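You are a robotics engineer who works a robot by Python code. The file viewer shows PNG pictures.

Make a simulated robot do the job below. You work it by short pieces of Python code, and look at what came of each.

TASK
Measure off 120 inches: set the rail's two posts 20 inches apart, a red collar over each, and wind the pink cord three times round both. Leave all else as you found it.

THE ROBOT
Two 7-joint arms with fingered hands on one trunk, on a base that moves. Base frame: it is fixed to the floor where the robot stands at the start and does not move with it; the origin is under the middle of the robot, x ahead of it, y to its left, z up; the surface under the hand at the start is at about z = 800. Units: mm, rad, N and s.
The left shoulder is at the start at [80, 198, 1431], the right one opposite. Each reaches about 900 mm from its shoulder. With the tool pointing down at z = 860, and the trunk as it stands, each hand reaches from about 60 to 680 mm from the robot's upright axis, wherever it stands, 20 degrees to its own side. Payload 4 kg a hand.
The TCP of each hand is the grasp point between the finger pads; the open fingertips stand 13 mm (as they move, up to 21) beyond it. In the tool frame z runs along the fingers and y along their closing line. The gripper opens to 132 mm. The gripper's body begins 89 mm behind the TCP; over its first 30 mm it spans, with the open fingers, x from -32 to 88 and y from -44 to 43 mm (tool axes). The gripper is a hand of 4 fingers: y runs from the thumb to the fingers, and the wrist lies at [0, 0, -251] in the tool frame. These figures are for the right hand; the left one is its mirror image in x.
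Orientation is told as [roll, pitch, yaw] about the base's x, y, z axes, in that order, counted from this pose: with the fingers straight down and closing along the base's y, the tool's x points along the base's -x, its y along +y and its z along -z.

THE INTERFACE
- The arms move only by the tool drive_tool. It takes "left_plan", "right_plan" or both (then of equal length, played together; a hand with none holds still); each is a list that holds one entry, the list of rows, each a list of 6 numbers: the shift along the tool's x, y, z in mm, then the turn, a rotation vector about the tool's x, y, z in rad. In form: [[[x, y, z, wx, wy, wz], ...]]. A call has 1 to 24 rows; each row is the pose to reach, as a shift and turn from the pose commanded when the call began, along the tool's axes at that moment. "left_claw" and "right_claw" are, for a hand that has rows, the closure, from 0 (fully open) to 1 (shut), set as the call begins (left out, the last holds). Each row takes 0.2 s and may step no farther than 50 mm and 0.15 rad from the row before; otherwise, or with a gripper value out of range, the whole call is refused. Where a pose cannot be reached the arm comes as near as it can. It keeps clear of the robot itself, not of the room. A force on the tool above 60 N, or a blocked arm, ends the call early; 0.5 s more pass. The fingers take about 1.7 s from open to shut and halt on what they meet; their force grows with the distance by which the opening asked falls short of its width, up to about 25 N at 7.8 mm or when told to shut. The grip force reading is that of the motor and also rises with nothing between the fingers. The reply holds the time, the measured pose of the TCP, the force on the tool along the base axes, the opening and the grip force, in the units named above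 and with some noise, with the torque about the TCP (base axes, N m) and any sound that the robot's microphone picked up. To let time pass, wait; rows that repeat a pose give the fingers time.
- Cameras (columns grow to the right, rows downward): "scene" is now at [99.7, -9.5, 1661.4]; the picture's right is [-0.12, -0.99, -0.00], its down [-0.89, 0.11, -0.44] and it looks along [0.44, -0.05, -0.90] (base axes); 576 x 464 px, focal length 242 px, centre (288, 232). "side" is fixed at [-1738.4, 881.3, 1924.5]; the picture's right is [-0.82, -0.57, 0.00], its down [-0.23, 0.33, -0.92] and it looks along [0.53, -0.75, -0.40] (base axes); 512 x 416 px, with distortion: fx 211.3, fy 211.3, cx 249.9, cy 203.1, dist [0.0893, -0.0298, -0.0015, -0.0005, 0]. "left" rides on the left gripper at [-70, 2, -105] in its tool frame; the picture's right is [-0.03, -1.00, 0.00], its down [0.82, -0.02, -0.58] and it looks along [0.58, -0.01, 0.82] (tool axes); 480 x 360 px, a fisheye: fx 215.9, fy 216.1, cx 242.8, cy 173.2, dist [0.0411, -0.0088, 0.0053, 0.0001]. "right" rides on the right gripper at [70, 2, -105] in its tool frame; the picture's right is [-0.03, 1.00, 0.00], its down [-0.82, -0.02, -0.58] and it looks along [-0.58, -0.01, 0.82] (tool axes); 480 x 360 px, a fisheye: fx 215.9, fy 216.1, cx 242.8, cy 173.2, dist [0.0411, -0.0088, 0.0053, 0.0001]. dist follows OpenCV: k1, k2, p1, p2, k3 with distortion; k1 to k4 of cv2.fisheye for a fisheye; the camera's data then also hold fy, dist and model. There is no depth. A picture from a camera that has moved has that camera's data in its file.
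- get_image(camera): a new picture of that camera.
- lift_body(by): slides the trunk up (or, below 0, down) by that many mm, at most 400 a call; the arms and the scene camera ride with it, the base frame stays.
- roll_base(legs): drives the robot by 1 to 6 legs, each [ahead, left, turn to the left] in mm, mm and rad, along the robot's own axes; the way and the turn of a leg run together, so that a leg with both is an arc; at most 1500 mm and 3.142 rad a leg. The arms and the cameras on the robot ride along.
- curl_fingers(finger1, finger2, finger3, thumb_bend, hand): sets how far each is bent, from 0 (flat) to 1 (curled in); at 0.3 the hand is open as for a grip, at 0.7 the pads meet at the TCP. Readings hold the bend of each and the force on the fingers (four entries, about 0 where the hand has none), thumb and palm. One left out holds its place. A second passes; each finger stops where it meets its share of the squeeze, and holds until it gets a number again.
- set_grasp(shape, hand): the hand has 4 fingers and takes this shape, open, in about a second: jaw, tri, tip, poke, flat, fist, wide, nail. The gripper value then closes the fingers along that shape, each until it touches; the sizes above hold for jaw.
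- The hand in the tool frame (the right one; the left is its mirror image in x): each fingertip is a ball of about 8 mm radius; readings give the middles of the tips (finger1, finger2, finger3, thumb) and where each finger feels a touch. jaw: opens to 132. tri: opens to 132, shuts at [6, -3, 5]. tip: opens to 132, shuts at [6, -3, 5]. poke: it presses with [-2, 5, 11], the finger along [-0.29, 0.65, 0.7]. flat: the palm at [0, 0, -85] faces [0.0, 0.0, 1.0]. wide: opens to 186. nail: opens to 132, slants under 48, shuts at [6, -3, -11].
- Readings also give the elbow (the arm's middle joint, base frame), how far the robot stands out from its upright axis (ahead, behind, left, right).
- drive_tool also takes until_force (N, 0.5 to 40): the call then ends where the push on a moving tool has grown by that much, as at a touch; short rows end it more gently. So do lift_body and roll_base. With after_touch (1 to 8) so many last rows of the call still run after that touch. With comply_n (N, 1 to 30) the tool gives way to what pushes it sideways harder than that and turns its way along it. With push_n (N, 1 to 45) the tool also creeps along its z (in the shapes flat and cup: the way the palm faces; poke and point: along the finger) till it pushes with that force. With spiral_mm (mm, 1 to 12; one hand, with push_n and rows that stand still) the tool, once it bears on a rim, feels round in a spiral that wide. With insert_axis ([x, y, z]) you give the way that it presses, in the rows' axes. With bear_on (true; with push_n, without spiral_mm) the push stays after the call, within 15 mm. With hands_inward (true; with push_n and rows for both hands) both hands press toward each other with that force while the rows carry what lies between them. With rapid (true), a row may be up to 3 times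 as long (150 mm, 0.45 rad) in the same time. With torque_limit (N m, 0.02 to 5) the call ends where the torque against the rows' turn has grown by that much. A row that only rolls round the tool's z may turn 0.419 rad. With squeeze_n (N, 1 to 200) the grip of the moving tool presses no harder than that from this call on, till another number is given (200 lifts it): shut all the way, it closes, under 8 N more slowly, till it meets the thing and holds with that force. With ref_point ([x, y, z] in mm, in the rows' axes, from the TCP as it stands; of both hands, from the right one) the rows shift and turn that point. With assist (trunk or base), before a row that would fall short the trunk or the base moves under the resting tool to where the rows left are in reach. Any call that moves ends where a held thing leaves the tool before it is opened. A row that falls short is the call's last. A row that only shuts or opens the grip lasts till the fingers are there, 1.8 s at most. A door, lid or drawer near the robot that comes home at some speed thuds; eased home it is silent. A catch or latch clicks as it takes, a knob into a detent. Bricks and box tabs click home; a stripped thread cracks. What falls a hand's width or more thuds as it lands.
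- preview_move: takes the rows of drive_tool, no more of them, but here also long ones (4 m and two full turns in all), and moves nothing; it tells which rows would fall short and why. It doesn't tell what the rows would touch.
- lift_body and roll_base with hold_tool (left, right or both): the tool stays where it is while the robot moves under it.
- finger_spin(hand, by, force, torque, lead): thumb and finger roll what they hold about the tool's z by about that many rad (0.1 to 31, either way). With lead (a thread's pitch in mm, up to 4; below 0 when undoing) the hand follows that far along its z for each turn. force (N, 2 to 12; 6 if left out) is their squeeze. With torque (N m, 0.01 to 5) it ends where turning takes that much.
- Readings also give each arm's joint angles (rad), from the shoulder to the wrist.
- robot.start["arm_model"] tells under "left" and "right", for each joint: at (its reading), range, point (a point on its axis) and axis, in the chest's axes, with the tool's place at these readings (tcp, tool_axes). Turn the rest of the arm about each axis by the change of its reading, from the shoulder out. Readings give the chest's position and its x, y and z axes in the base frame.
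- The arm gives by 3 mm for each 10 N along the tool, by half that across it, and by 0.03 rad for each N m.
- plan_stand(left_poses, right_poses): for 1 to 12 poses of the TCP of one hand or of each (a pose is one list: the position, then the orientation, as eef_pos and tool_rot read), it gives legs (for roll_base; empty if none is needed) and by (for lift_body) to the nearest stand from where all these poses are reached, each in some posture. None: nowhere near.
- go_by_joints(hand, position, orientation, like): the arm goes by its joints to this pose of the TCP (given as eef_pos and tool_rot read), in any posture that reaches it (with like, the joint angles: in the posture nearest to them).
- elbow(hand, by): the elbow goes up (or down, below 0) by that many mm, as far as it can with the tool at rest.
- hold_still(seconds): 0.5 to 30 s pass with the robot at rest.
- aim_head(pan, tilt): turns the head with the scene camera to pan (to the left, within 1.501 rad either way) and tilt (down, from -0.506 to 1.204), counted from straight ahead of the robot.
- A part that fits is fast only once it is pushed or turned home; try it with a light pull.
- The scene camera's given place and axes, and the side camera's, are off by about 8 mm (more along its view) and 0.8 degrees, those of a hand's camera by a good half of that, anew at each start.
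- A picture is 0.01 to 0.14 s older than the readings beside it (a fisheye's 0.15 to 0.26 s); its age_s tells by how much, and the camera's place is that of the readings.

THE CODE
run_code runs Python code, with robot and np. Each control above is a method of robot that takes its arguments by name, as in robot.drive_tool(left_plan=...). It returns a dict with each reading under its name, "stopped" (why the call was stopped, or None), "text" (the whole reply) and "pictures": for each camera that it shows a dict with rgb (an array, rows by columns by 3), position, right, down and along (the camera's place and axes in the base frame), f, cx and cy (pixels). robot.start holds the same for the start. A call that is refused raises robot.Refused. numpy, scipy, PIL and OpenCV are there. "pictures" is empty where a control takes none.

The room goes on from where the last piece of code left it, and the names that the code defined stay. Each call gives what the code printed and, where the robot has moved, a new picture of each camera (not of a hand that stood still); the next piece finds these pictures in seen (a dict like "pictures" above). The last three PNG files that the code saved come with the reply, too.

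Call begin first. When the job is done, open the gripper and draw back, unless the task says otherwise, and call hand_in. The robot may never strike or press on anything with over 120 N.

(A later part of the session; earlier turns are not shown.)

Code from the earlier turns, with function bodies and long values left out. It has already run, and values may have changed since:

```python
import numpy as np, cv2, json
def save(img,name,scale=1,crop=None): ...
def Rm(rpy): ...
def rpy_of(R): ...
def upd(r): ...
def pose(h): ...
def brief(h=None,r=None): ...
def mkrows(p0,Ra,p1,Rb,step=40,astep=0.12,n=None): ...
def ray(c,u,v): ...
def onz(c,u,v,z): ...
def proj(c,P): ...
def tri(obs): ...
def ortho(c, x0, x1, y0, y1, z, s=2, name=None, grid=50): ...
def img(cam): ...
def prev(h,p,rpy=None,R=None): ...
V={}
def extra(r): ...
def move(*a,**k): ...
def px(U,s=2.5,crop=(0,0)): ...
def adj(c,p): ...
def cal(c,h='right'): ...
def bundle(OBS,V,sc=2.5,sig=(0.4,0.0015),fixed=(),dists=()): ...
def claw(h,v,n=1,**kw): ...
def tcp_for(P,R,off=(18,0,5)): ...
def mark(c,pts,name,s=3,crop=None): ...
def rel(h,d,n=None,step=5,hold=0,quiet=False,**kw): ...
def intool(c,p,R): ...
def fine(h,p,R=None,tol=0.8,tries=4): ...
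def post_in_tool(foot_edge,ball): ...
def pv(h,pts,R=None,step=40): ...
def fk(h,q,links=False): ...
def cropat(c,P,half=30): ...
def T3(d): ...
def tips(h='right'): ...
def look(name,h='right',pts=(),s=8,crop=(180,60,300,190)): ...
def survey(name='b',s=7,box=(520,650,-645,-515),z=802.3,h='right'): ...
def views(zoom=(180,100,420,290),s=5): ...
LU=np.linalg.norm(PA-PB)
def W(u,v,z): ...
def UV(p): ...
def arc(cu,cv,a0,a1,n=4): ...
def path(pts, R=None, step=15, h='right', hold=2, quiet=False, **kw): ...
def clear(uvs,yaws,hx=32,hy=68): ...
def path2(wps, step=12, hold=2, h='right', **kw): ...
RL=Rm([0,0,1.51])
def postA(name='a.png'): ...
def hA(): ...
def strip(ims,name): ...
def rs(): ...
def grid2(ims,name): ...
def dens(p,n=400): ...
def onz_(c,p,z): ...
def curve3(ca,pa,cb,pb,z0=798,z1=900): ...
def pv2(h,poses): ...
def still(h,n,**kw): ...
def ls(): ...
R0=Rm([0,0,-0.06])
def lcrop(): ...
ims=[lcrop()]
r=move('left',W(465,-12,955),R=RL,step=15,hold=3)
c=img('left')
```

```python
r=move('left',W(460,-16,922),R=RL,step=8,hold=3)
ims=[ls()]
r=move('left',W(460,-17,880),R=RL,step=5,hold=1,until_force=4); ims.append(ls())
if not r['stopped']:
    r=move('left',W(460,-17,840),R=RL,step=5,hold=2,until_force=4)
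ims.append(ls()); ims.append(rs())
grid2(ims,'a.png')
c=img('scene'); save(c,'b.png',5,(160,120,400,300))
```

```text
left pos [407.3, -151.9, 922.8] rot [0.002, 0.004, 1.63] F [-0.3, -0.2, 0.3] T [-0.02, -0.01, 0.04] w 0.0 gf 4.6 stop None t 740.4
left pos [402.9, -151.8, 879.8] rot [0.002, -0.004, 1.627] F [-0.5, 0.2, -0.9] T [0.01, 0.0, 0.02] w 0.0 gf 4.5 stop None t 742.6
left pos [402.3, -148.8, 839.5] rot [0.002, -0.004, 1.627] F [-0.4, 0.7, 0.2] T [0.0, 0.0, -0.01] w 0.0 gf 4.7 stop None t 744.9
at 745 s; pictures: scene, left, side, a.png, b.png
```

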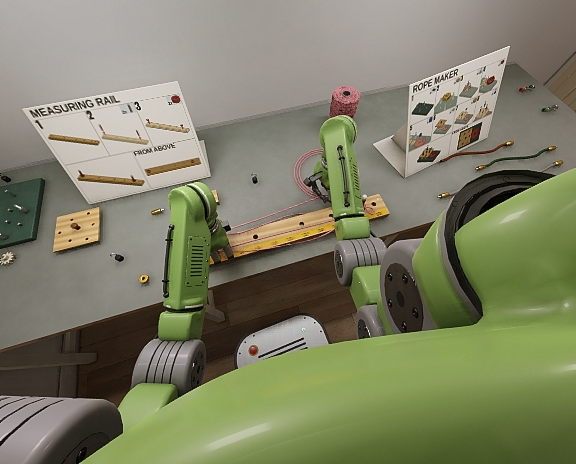

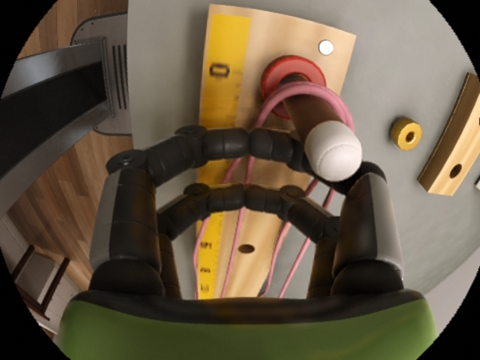

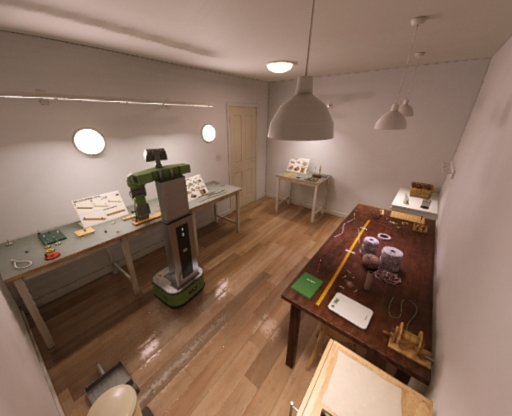

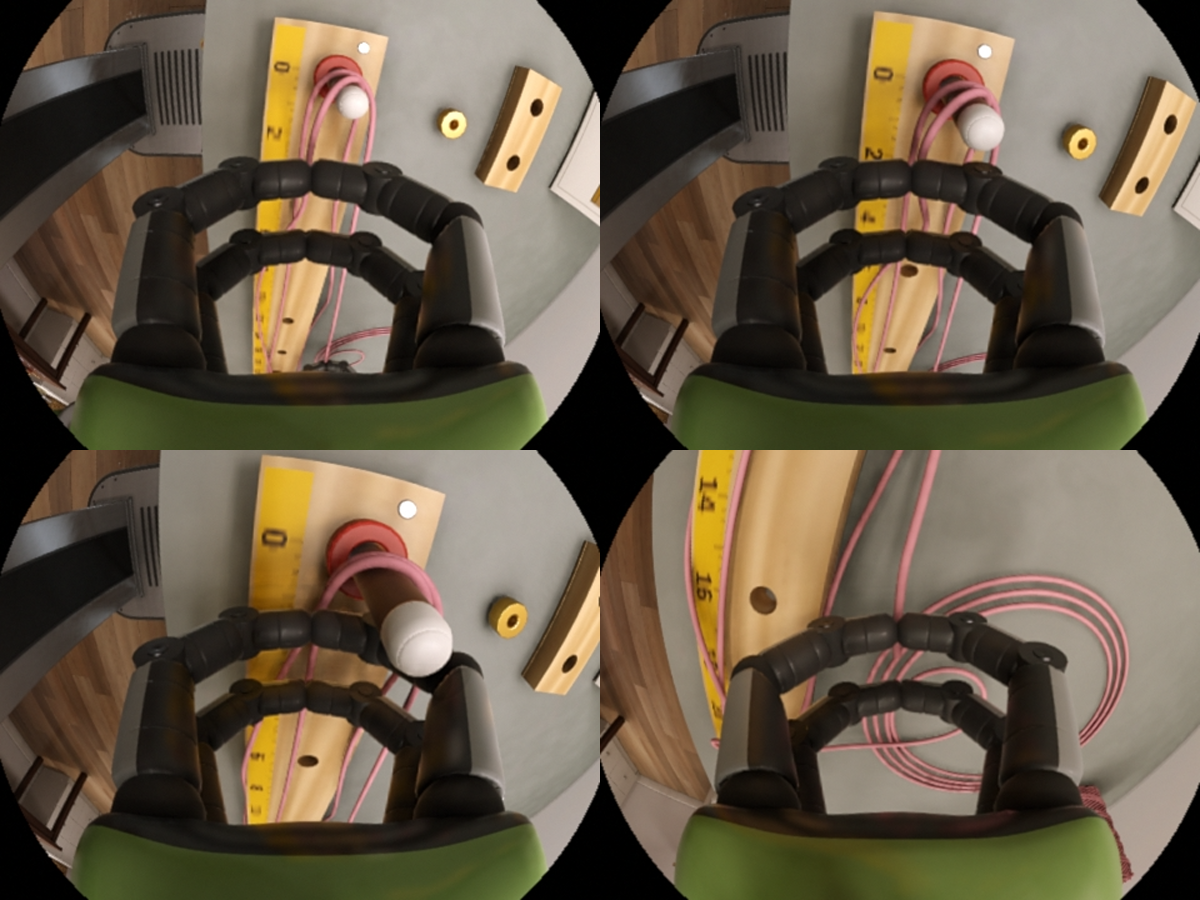

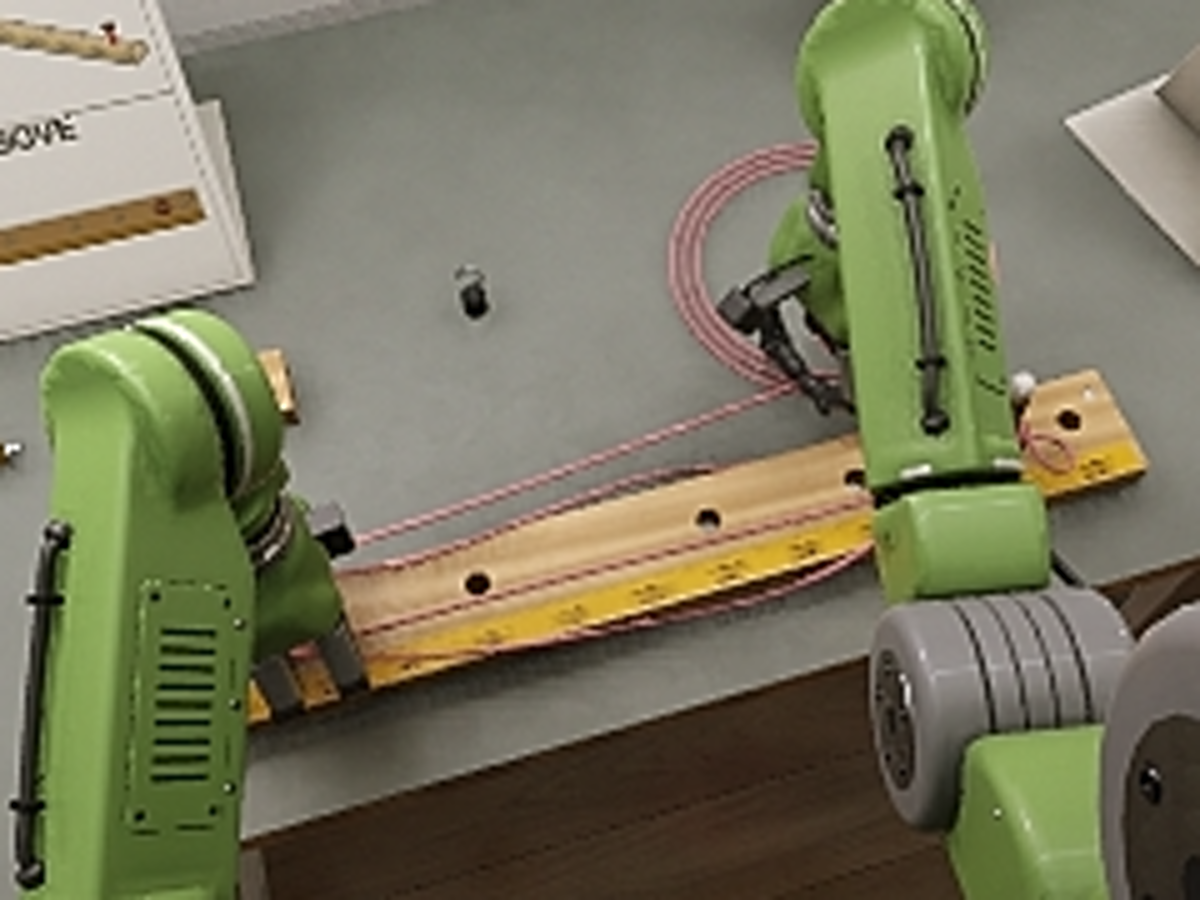

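```python
R0=np.diag([-1.,1.,-1.]); RL=Rm([0,0,1.51]); print(np.round(RL,2))
r=upd(robot.roll_base(legs=[[-80,25,0]],hold_tool='both')); print(r['robot x, y, heading'],r['stopped'],r['left_eef_pos'],r['right_eef_pos'])
r=upd(robot.lift_body(by=25,hold_tool='both')); print(r['chest position'],r['stopped'])
r=move('left',W(460,-13,841),R=RL,step=3,hold=2,until_force=4)
r=path2([(50,72,845,-0.6),(0,66,846,-0.1)],step=7)
ims=[ls(),rs()]
if not r['stopped']:
    r=path2([(-50,66,846,-0.06),(-92,48,848,-0.06)],step=7); ims+=[ls(),rs()]
grid2(ims,'a.png')
c=img('scene'); save(c,'b.png',5,(170,100,410,280))
```

```text
[[-0.06 -1.    0.  ]
 [-1.    0.06  0.  ]
 [ 0.    0.   -1.  ]]
[-95.1, -186.3, 0.004] None [399.8, -149.3, 838.9] [474.9, -515.0, 839.9]
[-91.9, -188.2, 1300.0] None
left pos [408.0, -150.6, 840.1] rot [-0.002, -0.001, 1.508] F [0.4, 0.4, 0.3] T [0.01, 0.02, 0.0] w 0.0 gf 5.0 stop None t 749.9
min clearance 3
uv [ 2. 67.] z 846.6 meanF [0.09, 0.84, -0.22] gf 9.2 t 754.2
min clearance 16
uv [-93.  48.] z 848.0 meanF [-0.12, 0.44, -0.42] gf 8.7 t 757.9
at 758 s; pictures: scene, right, left, side, a.png, b.png
```

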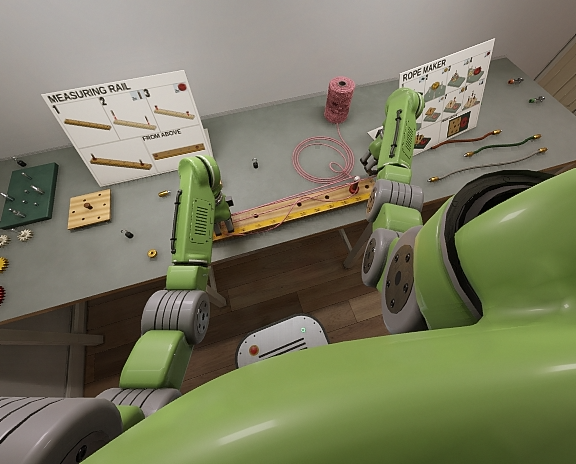

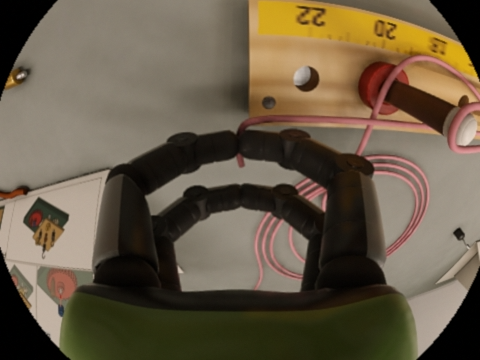

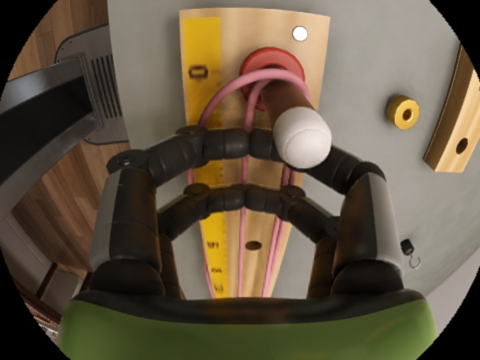

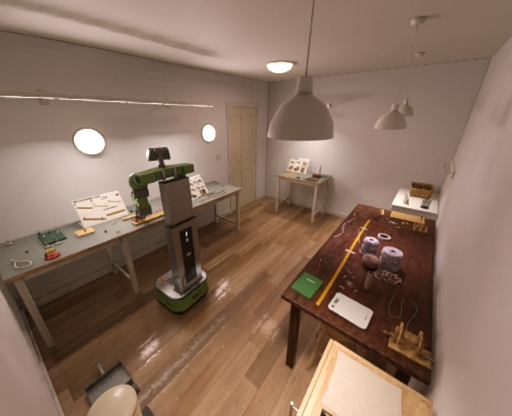

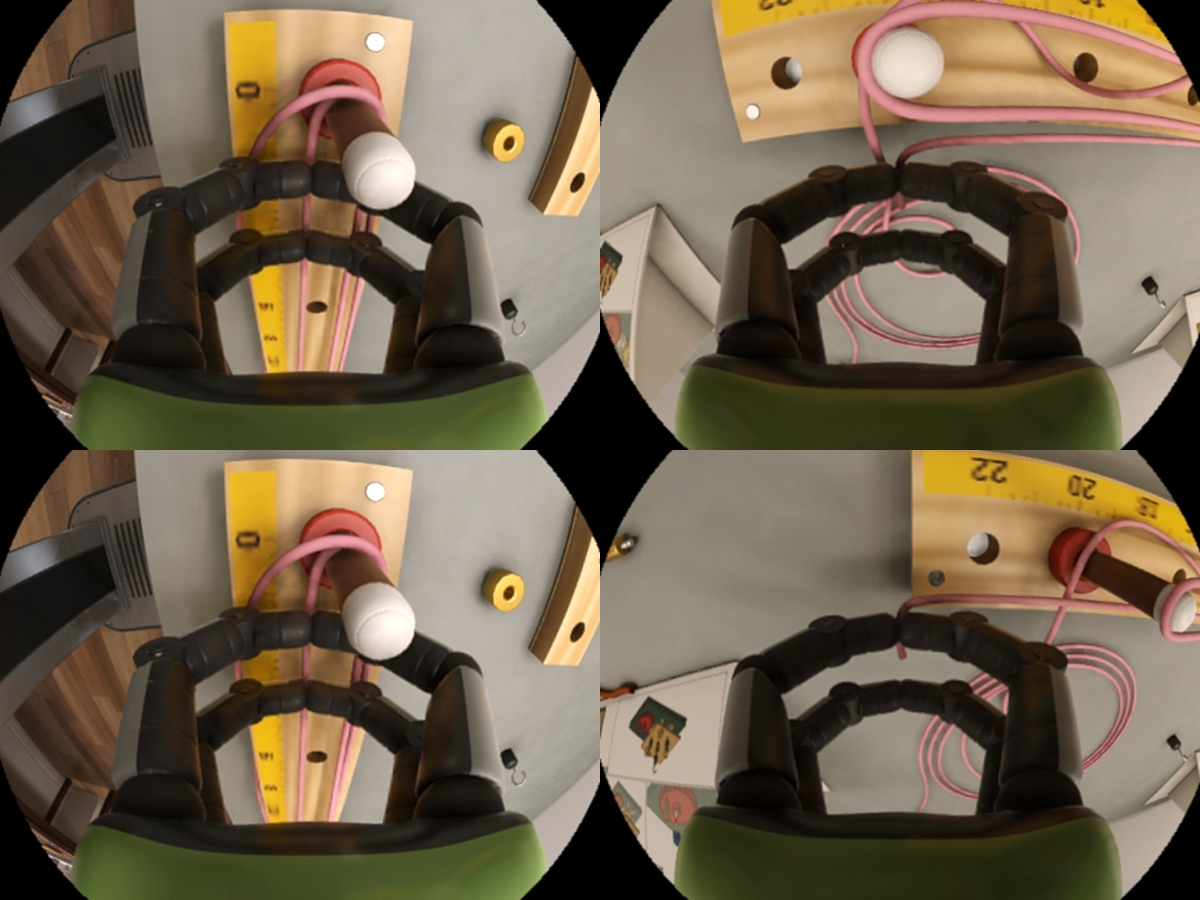

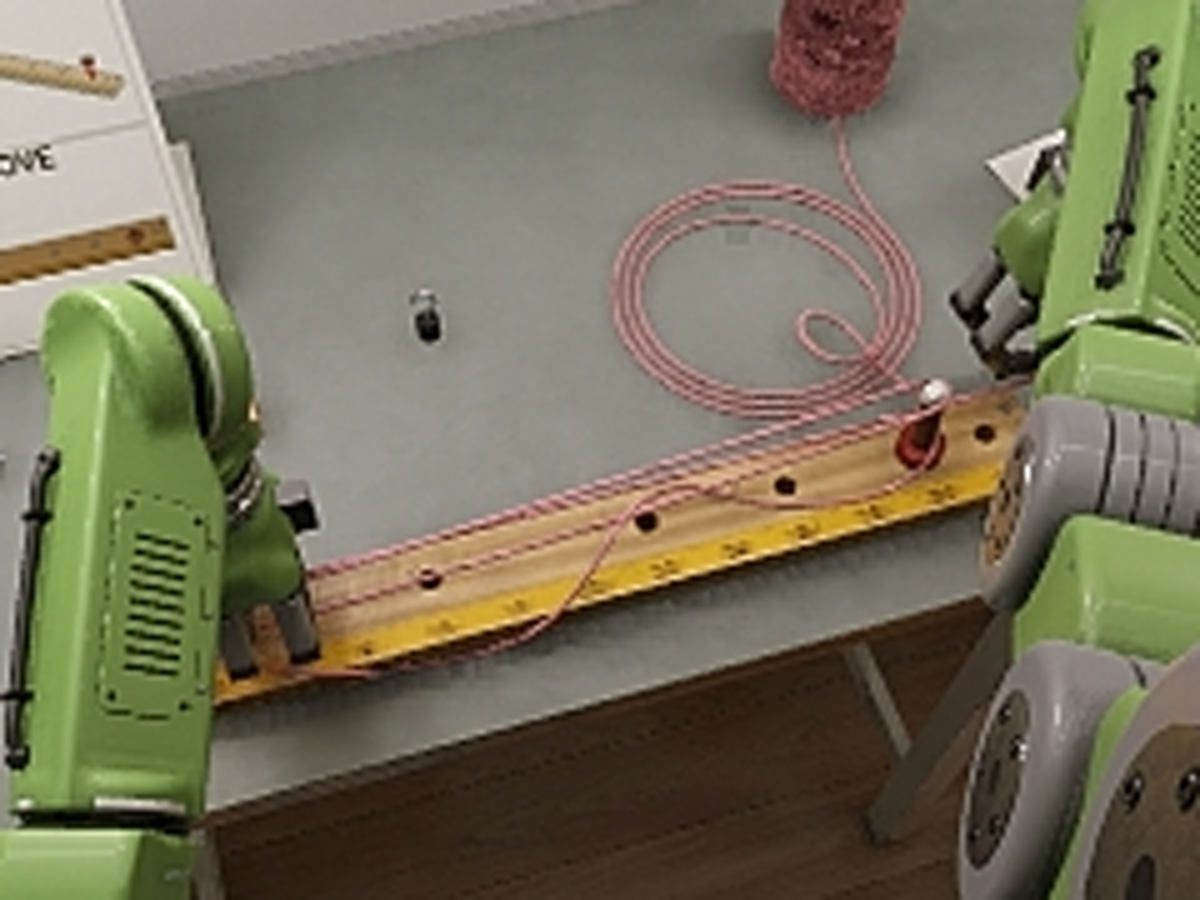

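```python
r=path([W(-80,62,860),W(-55,85,895)],Rm([0,0,-0.35]),step=8,hold=0)
ims=[rs()]
r=path([W(-10,85,925),W(46,50,926)],Rm([0,0,-1.63]),step=12,hold=0)
r=path([W(46,0,924)],Rm([0,0,-1.63]),step=12,hold=2); ims.append(rs())
grid2(ims,'a.png')
c=img('scene'); save(c,'b.png',8,(280,130,410,230))
print(r['right_joint angles'])
```

```text
uv [-57.  86.] z 895.3 F [-0.3, 0.0, 0.0] meanF None gf 9.2 t 760.7
uv [45. 50.] z 924.4 F [0.4, -0.2, -0.3] meanF None gf 8.9 t 764.0
uv [51. -2.] z 924.0 F [-0.1, -0.1, -0.2] meanF [-0.25, -0.27, 0.41] gf 8.4 t 765.5
[0.415, -0.173, 1.398, 0.695, 0.963, -2.47, 0.607]
at 766 s; pictures: scene, right, side, a.png, b.png
```

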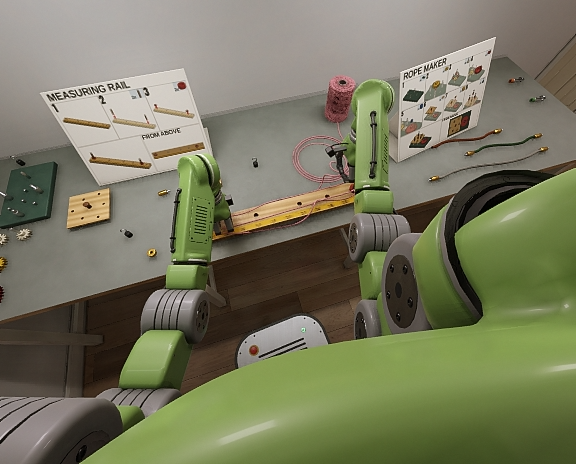

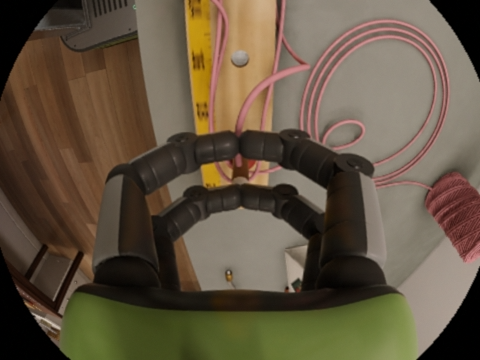

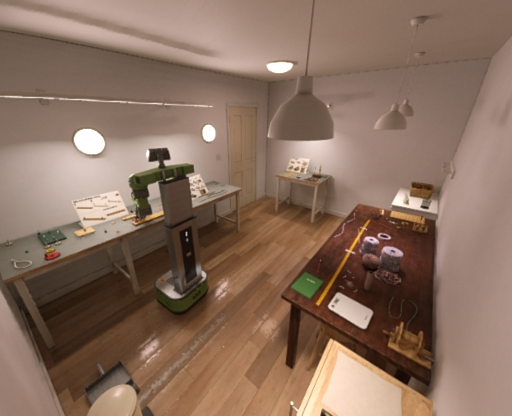

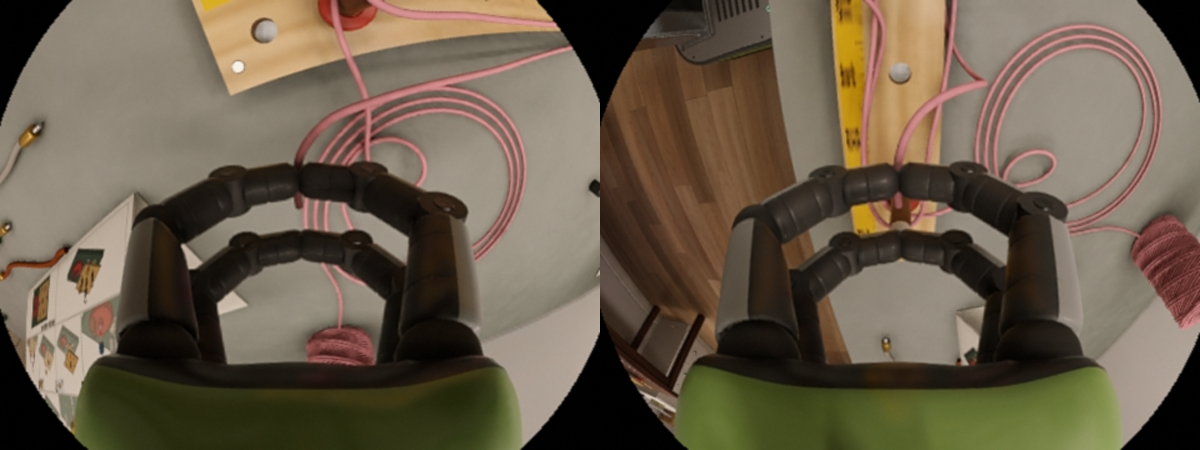

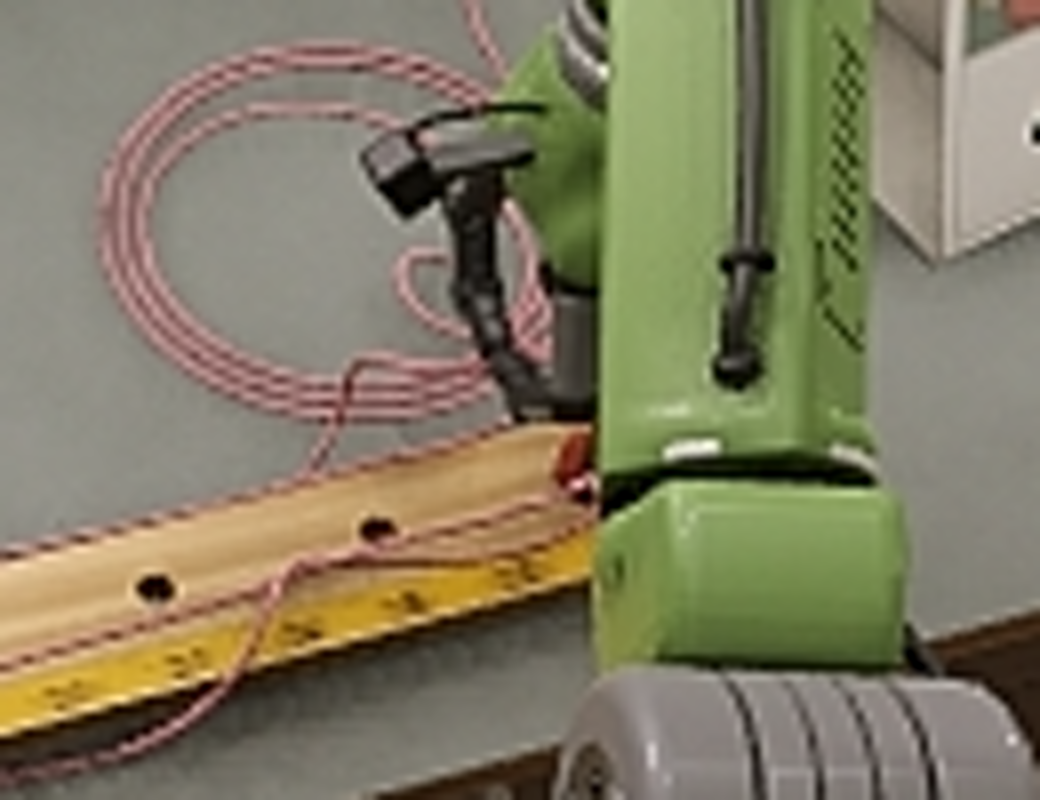

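```python
c=img('right'); save(c,'a.png',8,(170,110,310,220))
r=path([W(10,75,925)],Rm([0,0,-0.5]),step=12,hold=3)
c=img('right'); V['r']=c; save(c,'b.png',2.5)
c=img('scene'); save(c,'c.png',5,(170,100,410,280))
```

```text
uv [ 8. 75.] z 927.1 F [0.5, 0.0, -0.1] meanF [0.25, 0.15, -0.01] gf 9.3 t 768.6
at 769 s; pictures: scene, right, side, a.png, b.png, c.png
```

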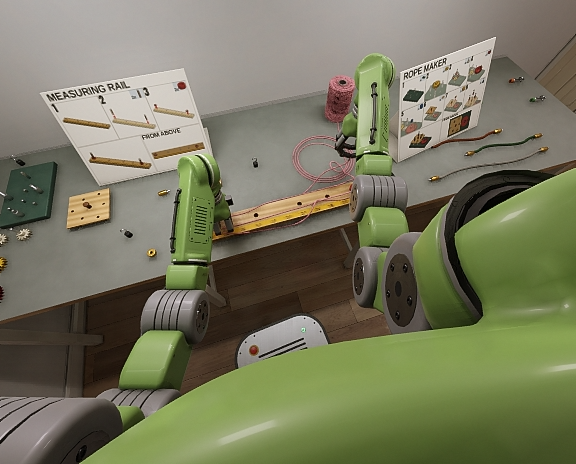

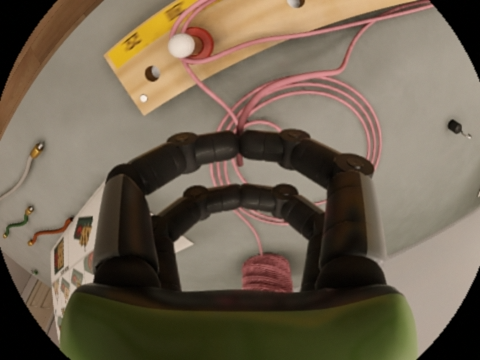

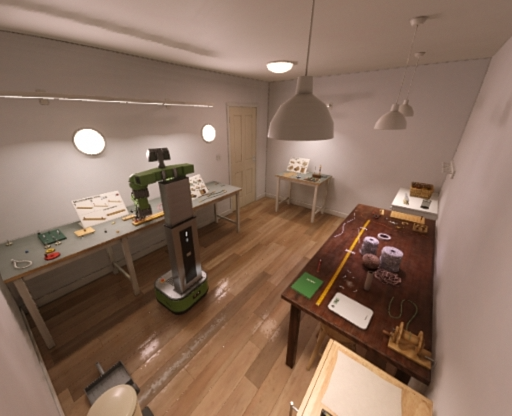

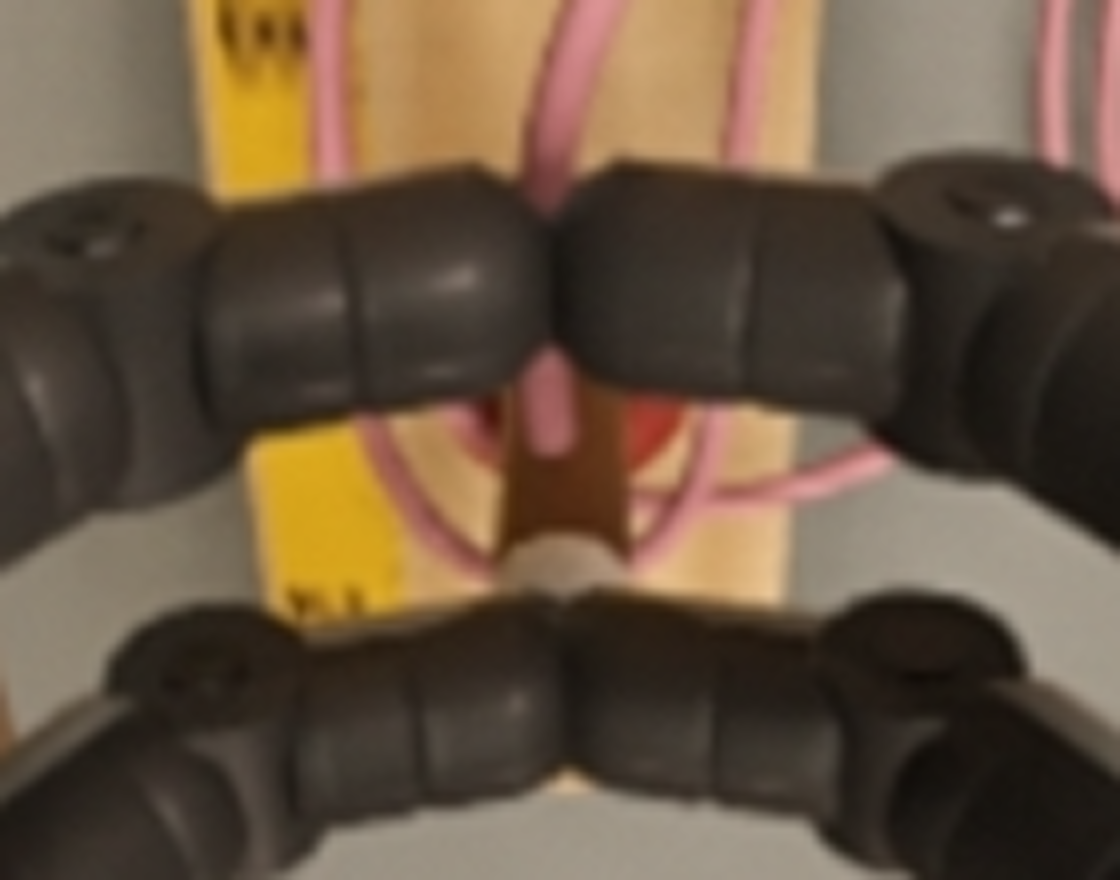

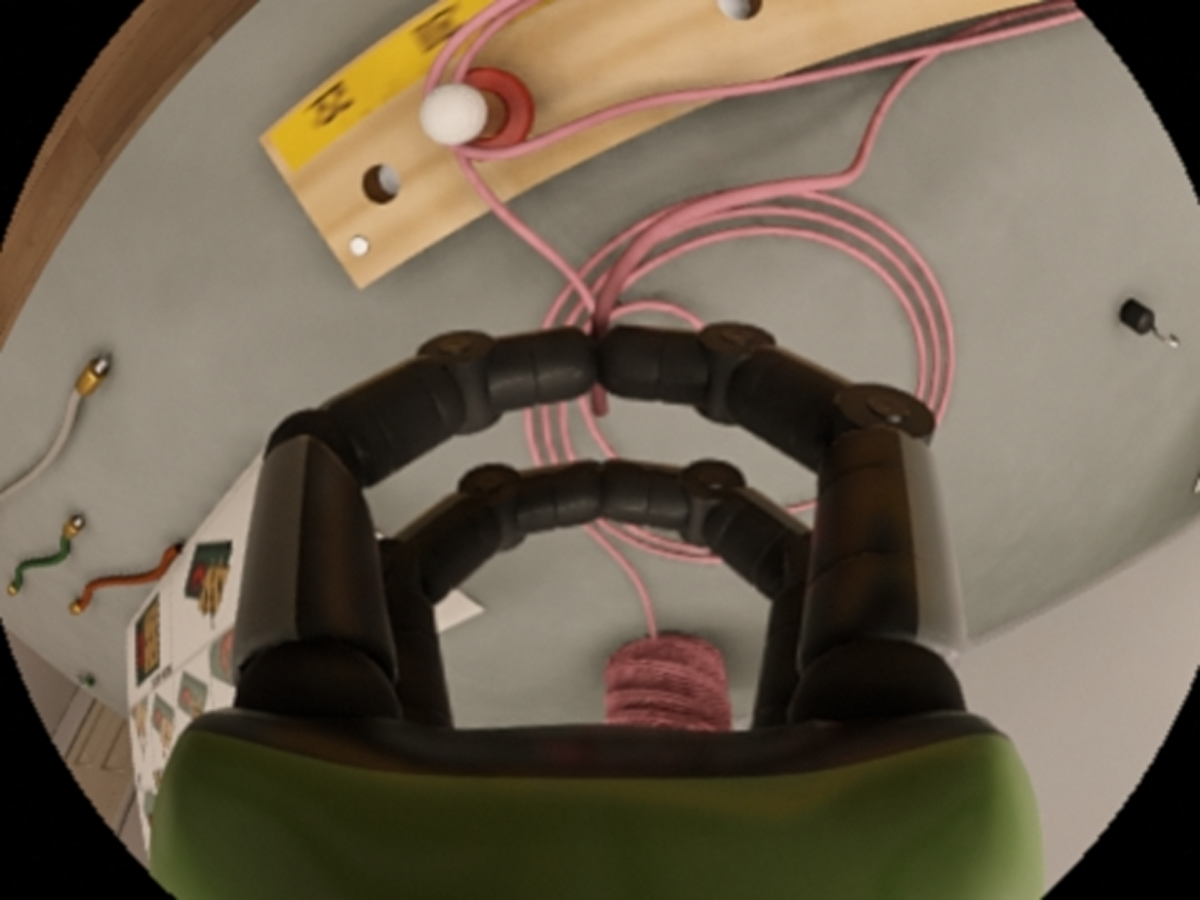

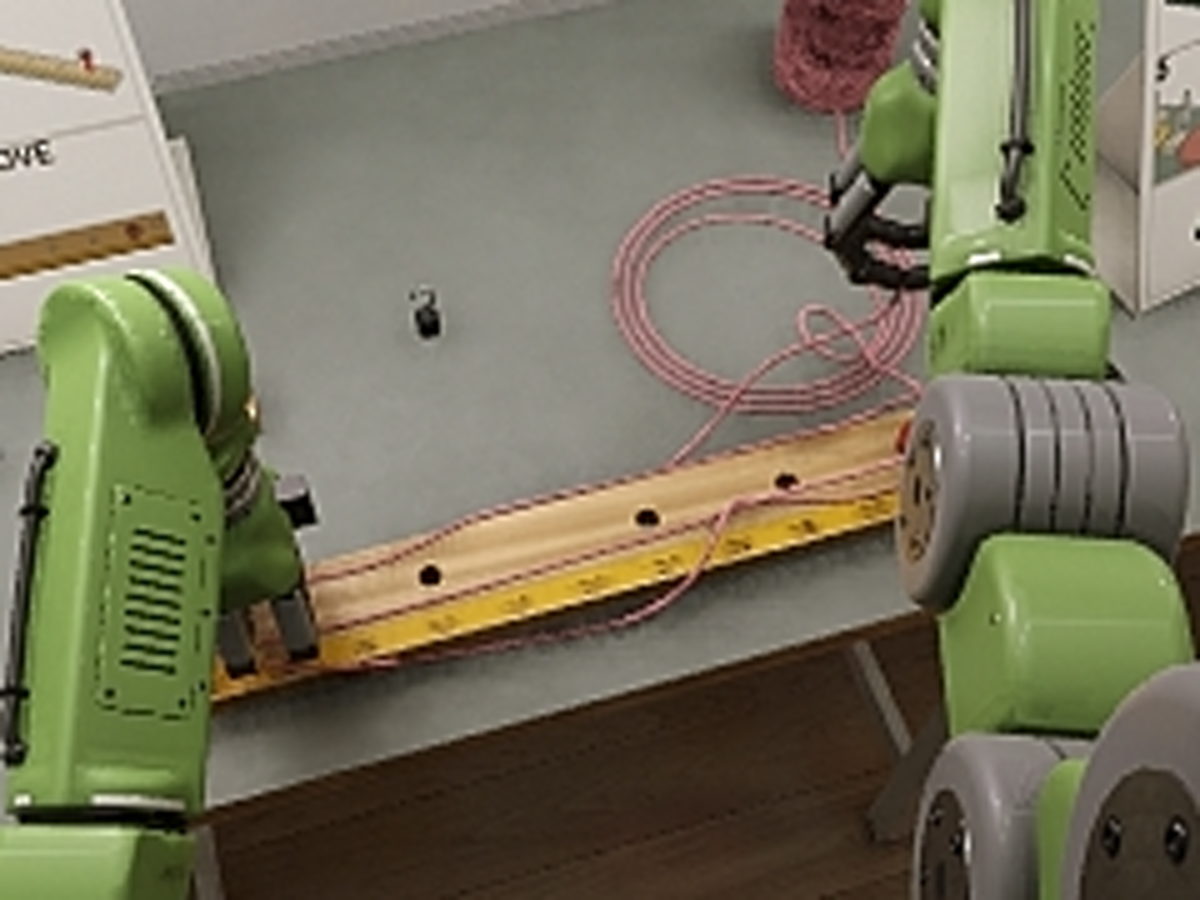

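```python
def rcrop(P=None,w=120,hh=90,s=2.5):
    P=W(10,0,860) if P is None else P
    c=img('right'); V['r']=c; q=proj(cal(c,'right'),np.array([P]))[0].round().astype(int)
    pad=np.pad(np.asarray(c['rgb']).astype(np.uint8),((150,150),(150,150),(0,0))); q=np.clip(q,[w,hh],[480-w,360-hh])
    return cv2.resize(pad[q[1]+150-hh:q[1]+150+hh,q[0]+150-w:q[0]+150+w],None,fx=s,fy=s,interpolation=cv2.INTER_CUBIC)
r=path([W(-40,100,890),W(-80,80,862)],Rm([0,0,-0.1]),step=10,hold=2)
ims=[rcrop()]
r=path2([(-90,50,860,-0.06),(-90,10,860,-0.06)],step=7); ims.append(rcrop())
r=path2([(-90,-25,858,-0.06)],step=7); ims.append(rcrop())
ims.append(lcrop())
grid2(ims,'a.png')
c=img('scene'); save(c,'b.png',5,(170,100,410,280))
```

```text
uv [-81.  82.] z 859.7 F [-0.8, 0.1, 0.6] meanF [0.07, 0.09, -0.12] gf 8.5 t 771.8
min clearance 14
uv [-92.   9.] z 861.6 meanF [0.22, 0.43, -0.18] gf 9.0 t 774.6
min clearance 14
uv [-87. -25.] z 855.9 meanF [0.2, 0.27, -0.04] gf 9.7 t 776.3
at 776 s; pictures: scene, right, side, a.png, b.png
```

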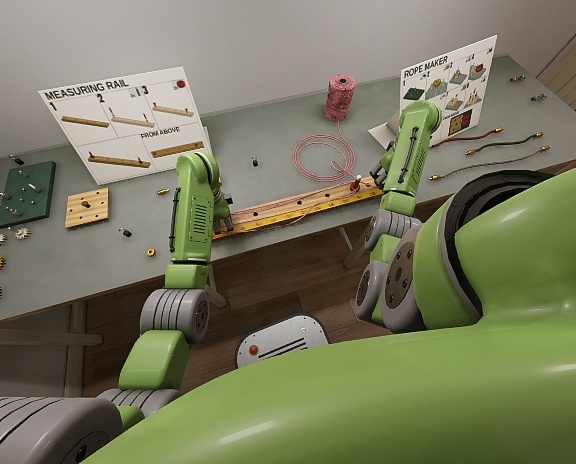

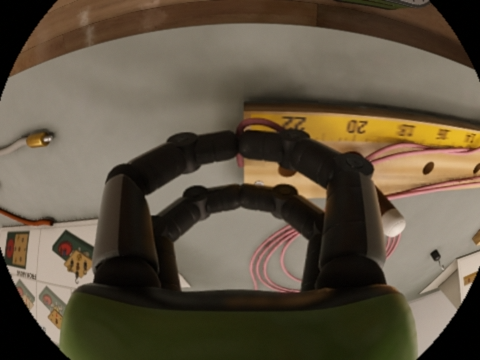

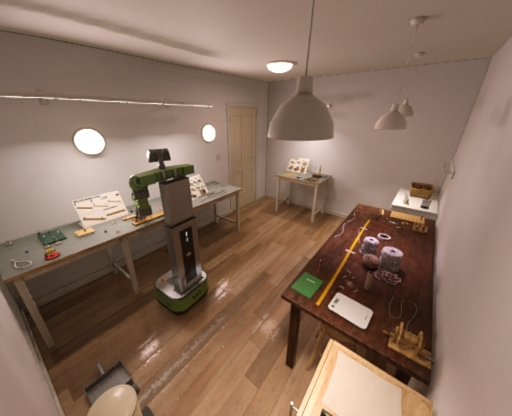

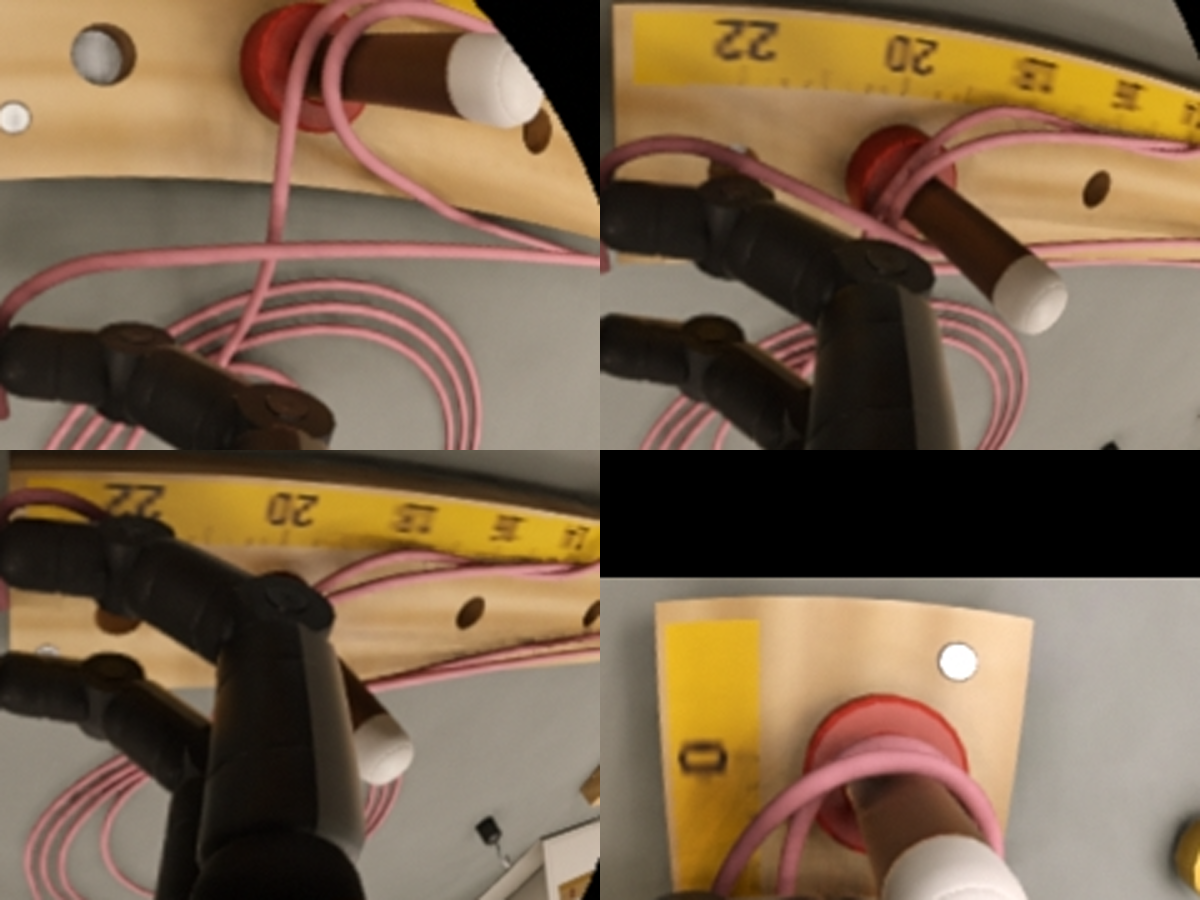

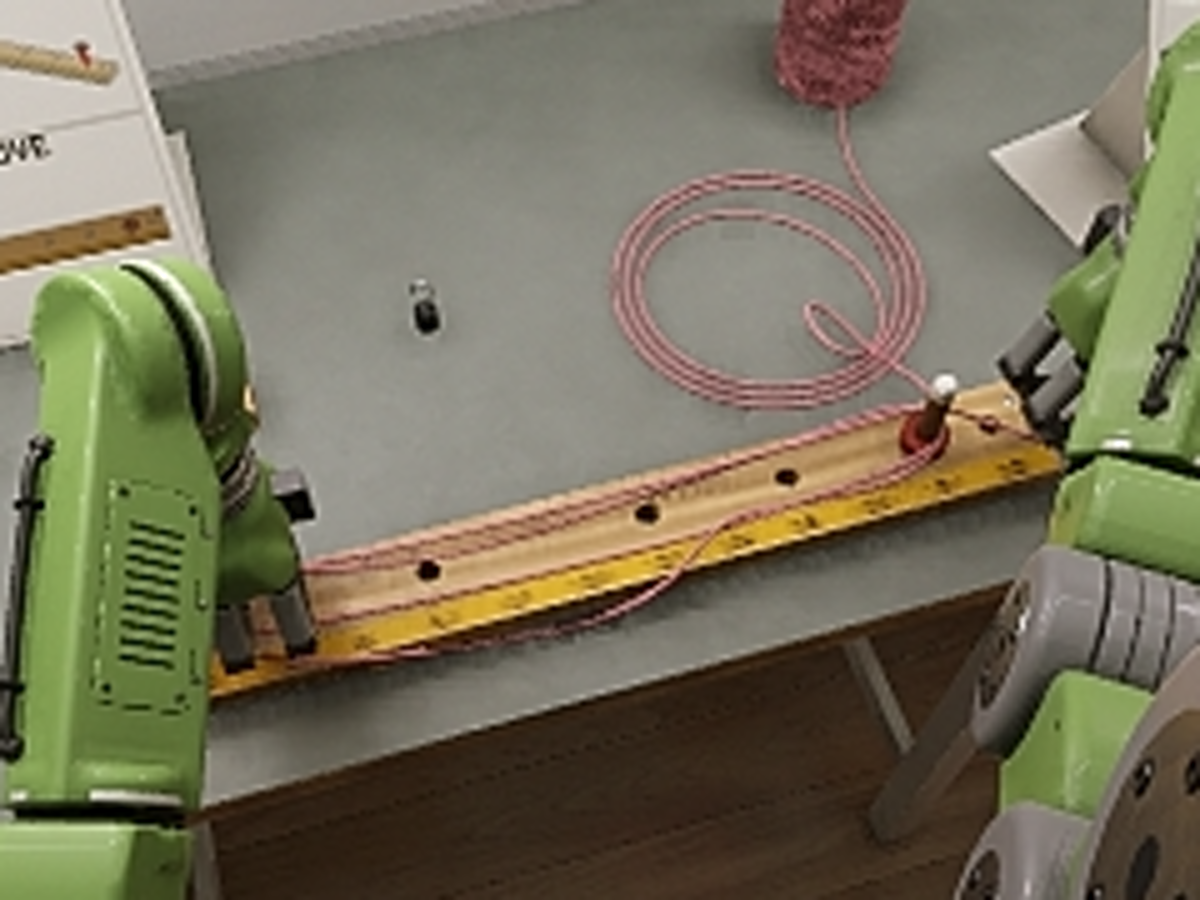

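```python
ims=[]
r=path2([(-86,-55,857,-0.06),(-45,-62,856,-0.06)],step=7); 
r=path2([(15,-62,855,0.0)],step=7); ims.append(rcrop())
r=path2([(70,-62,850,0.4)],step=7); ims.append(rcrop())
r=path2([(120,-58,845,0.8)],step=7); ims.append(rcrop())
ims.append(lcrop())
grid2(ims,'a.png')
c=img('scene'); save(c,'b.png',5,(170,100,410,280))
```

```text
min clearance 11
uv [-46. -62.] z 858.5 meanF [0.29, 0.36, -0.38] gf 9.2 t 779.1
min clearance 21
uv [ 15. -60.] z 853.0 meanF [-0.06, -0.21, -0.07] gf 9.3 t 781.4
min clearance 1
Traceback (most recent call last):
  File "code138", line 4, in <module>
    r=path2([(70,-62,850,0.4)],step=7); ims.append(rcrop())
  File "code90", line 17, in path2
    assert min(cl)>=3
           ^^^^^^^^^^
AssertionError
at 782 s; pictures: scene, right, side
```

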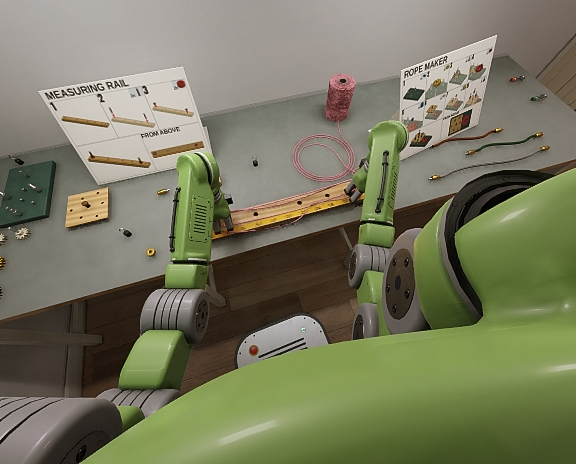

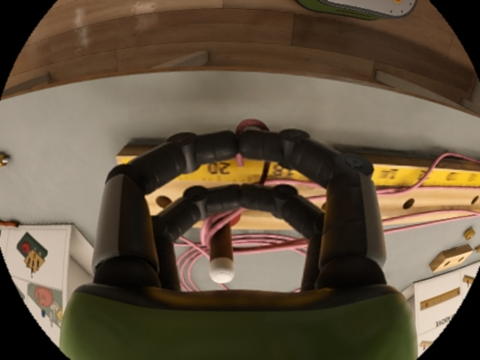

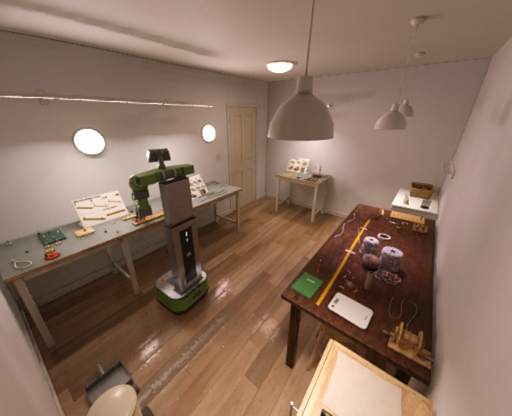

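```python
ims=[rcrop(W(10,-25,860))]
r=path2([(60,-72,858,0.2)],step=7); ims.append(rcrop(W(30,-25,860)))
r=path2([(115,-66,852,0.7)],step=7); ims.append(rcrop(W(40,-15,860)))
ims.append(lcrop())
grid2(ims,'a.png')
c=img('scene'); save(c,'b.png',5,(170,100,410,280))
```

```text
min clearance 16
uv [ 62. -74.] z 858.7 meanF [0.12, -0.12, -0.06] gf 8.6 t 783.9
min clearance 17
uv [115. -65.] z 852.4 meanF [-0.22, -0.32, -0.21] gf 8.9 t 786.6
at 788 s; pictures: scene, right, side, a.png, b.png
```

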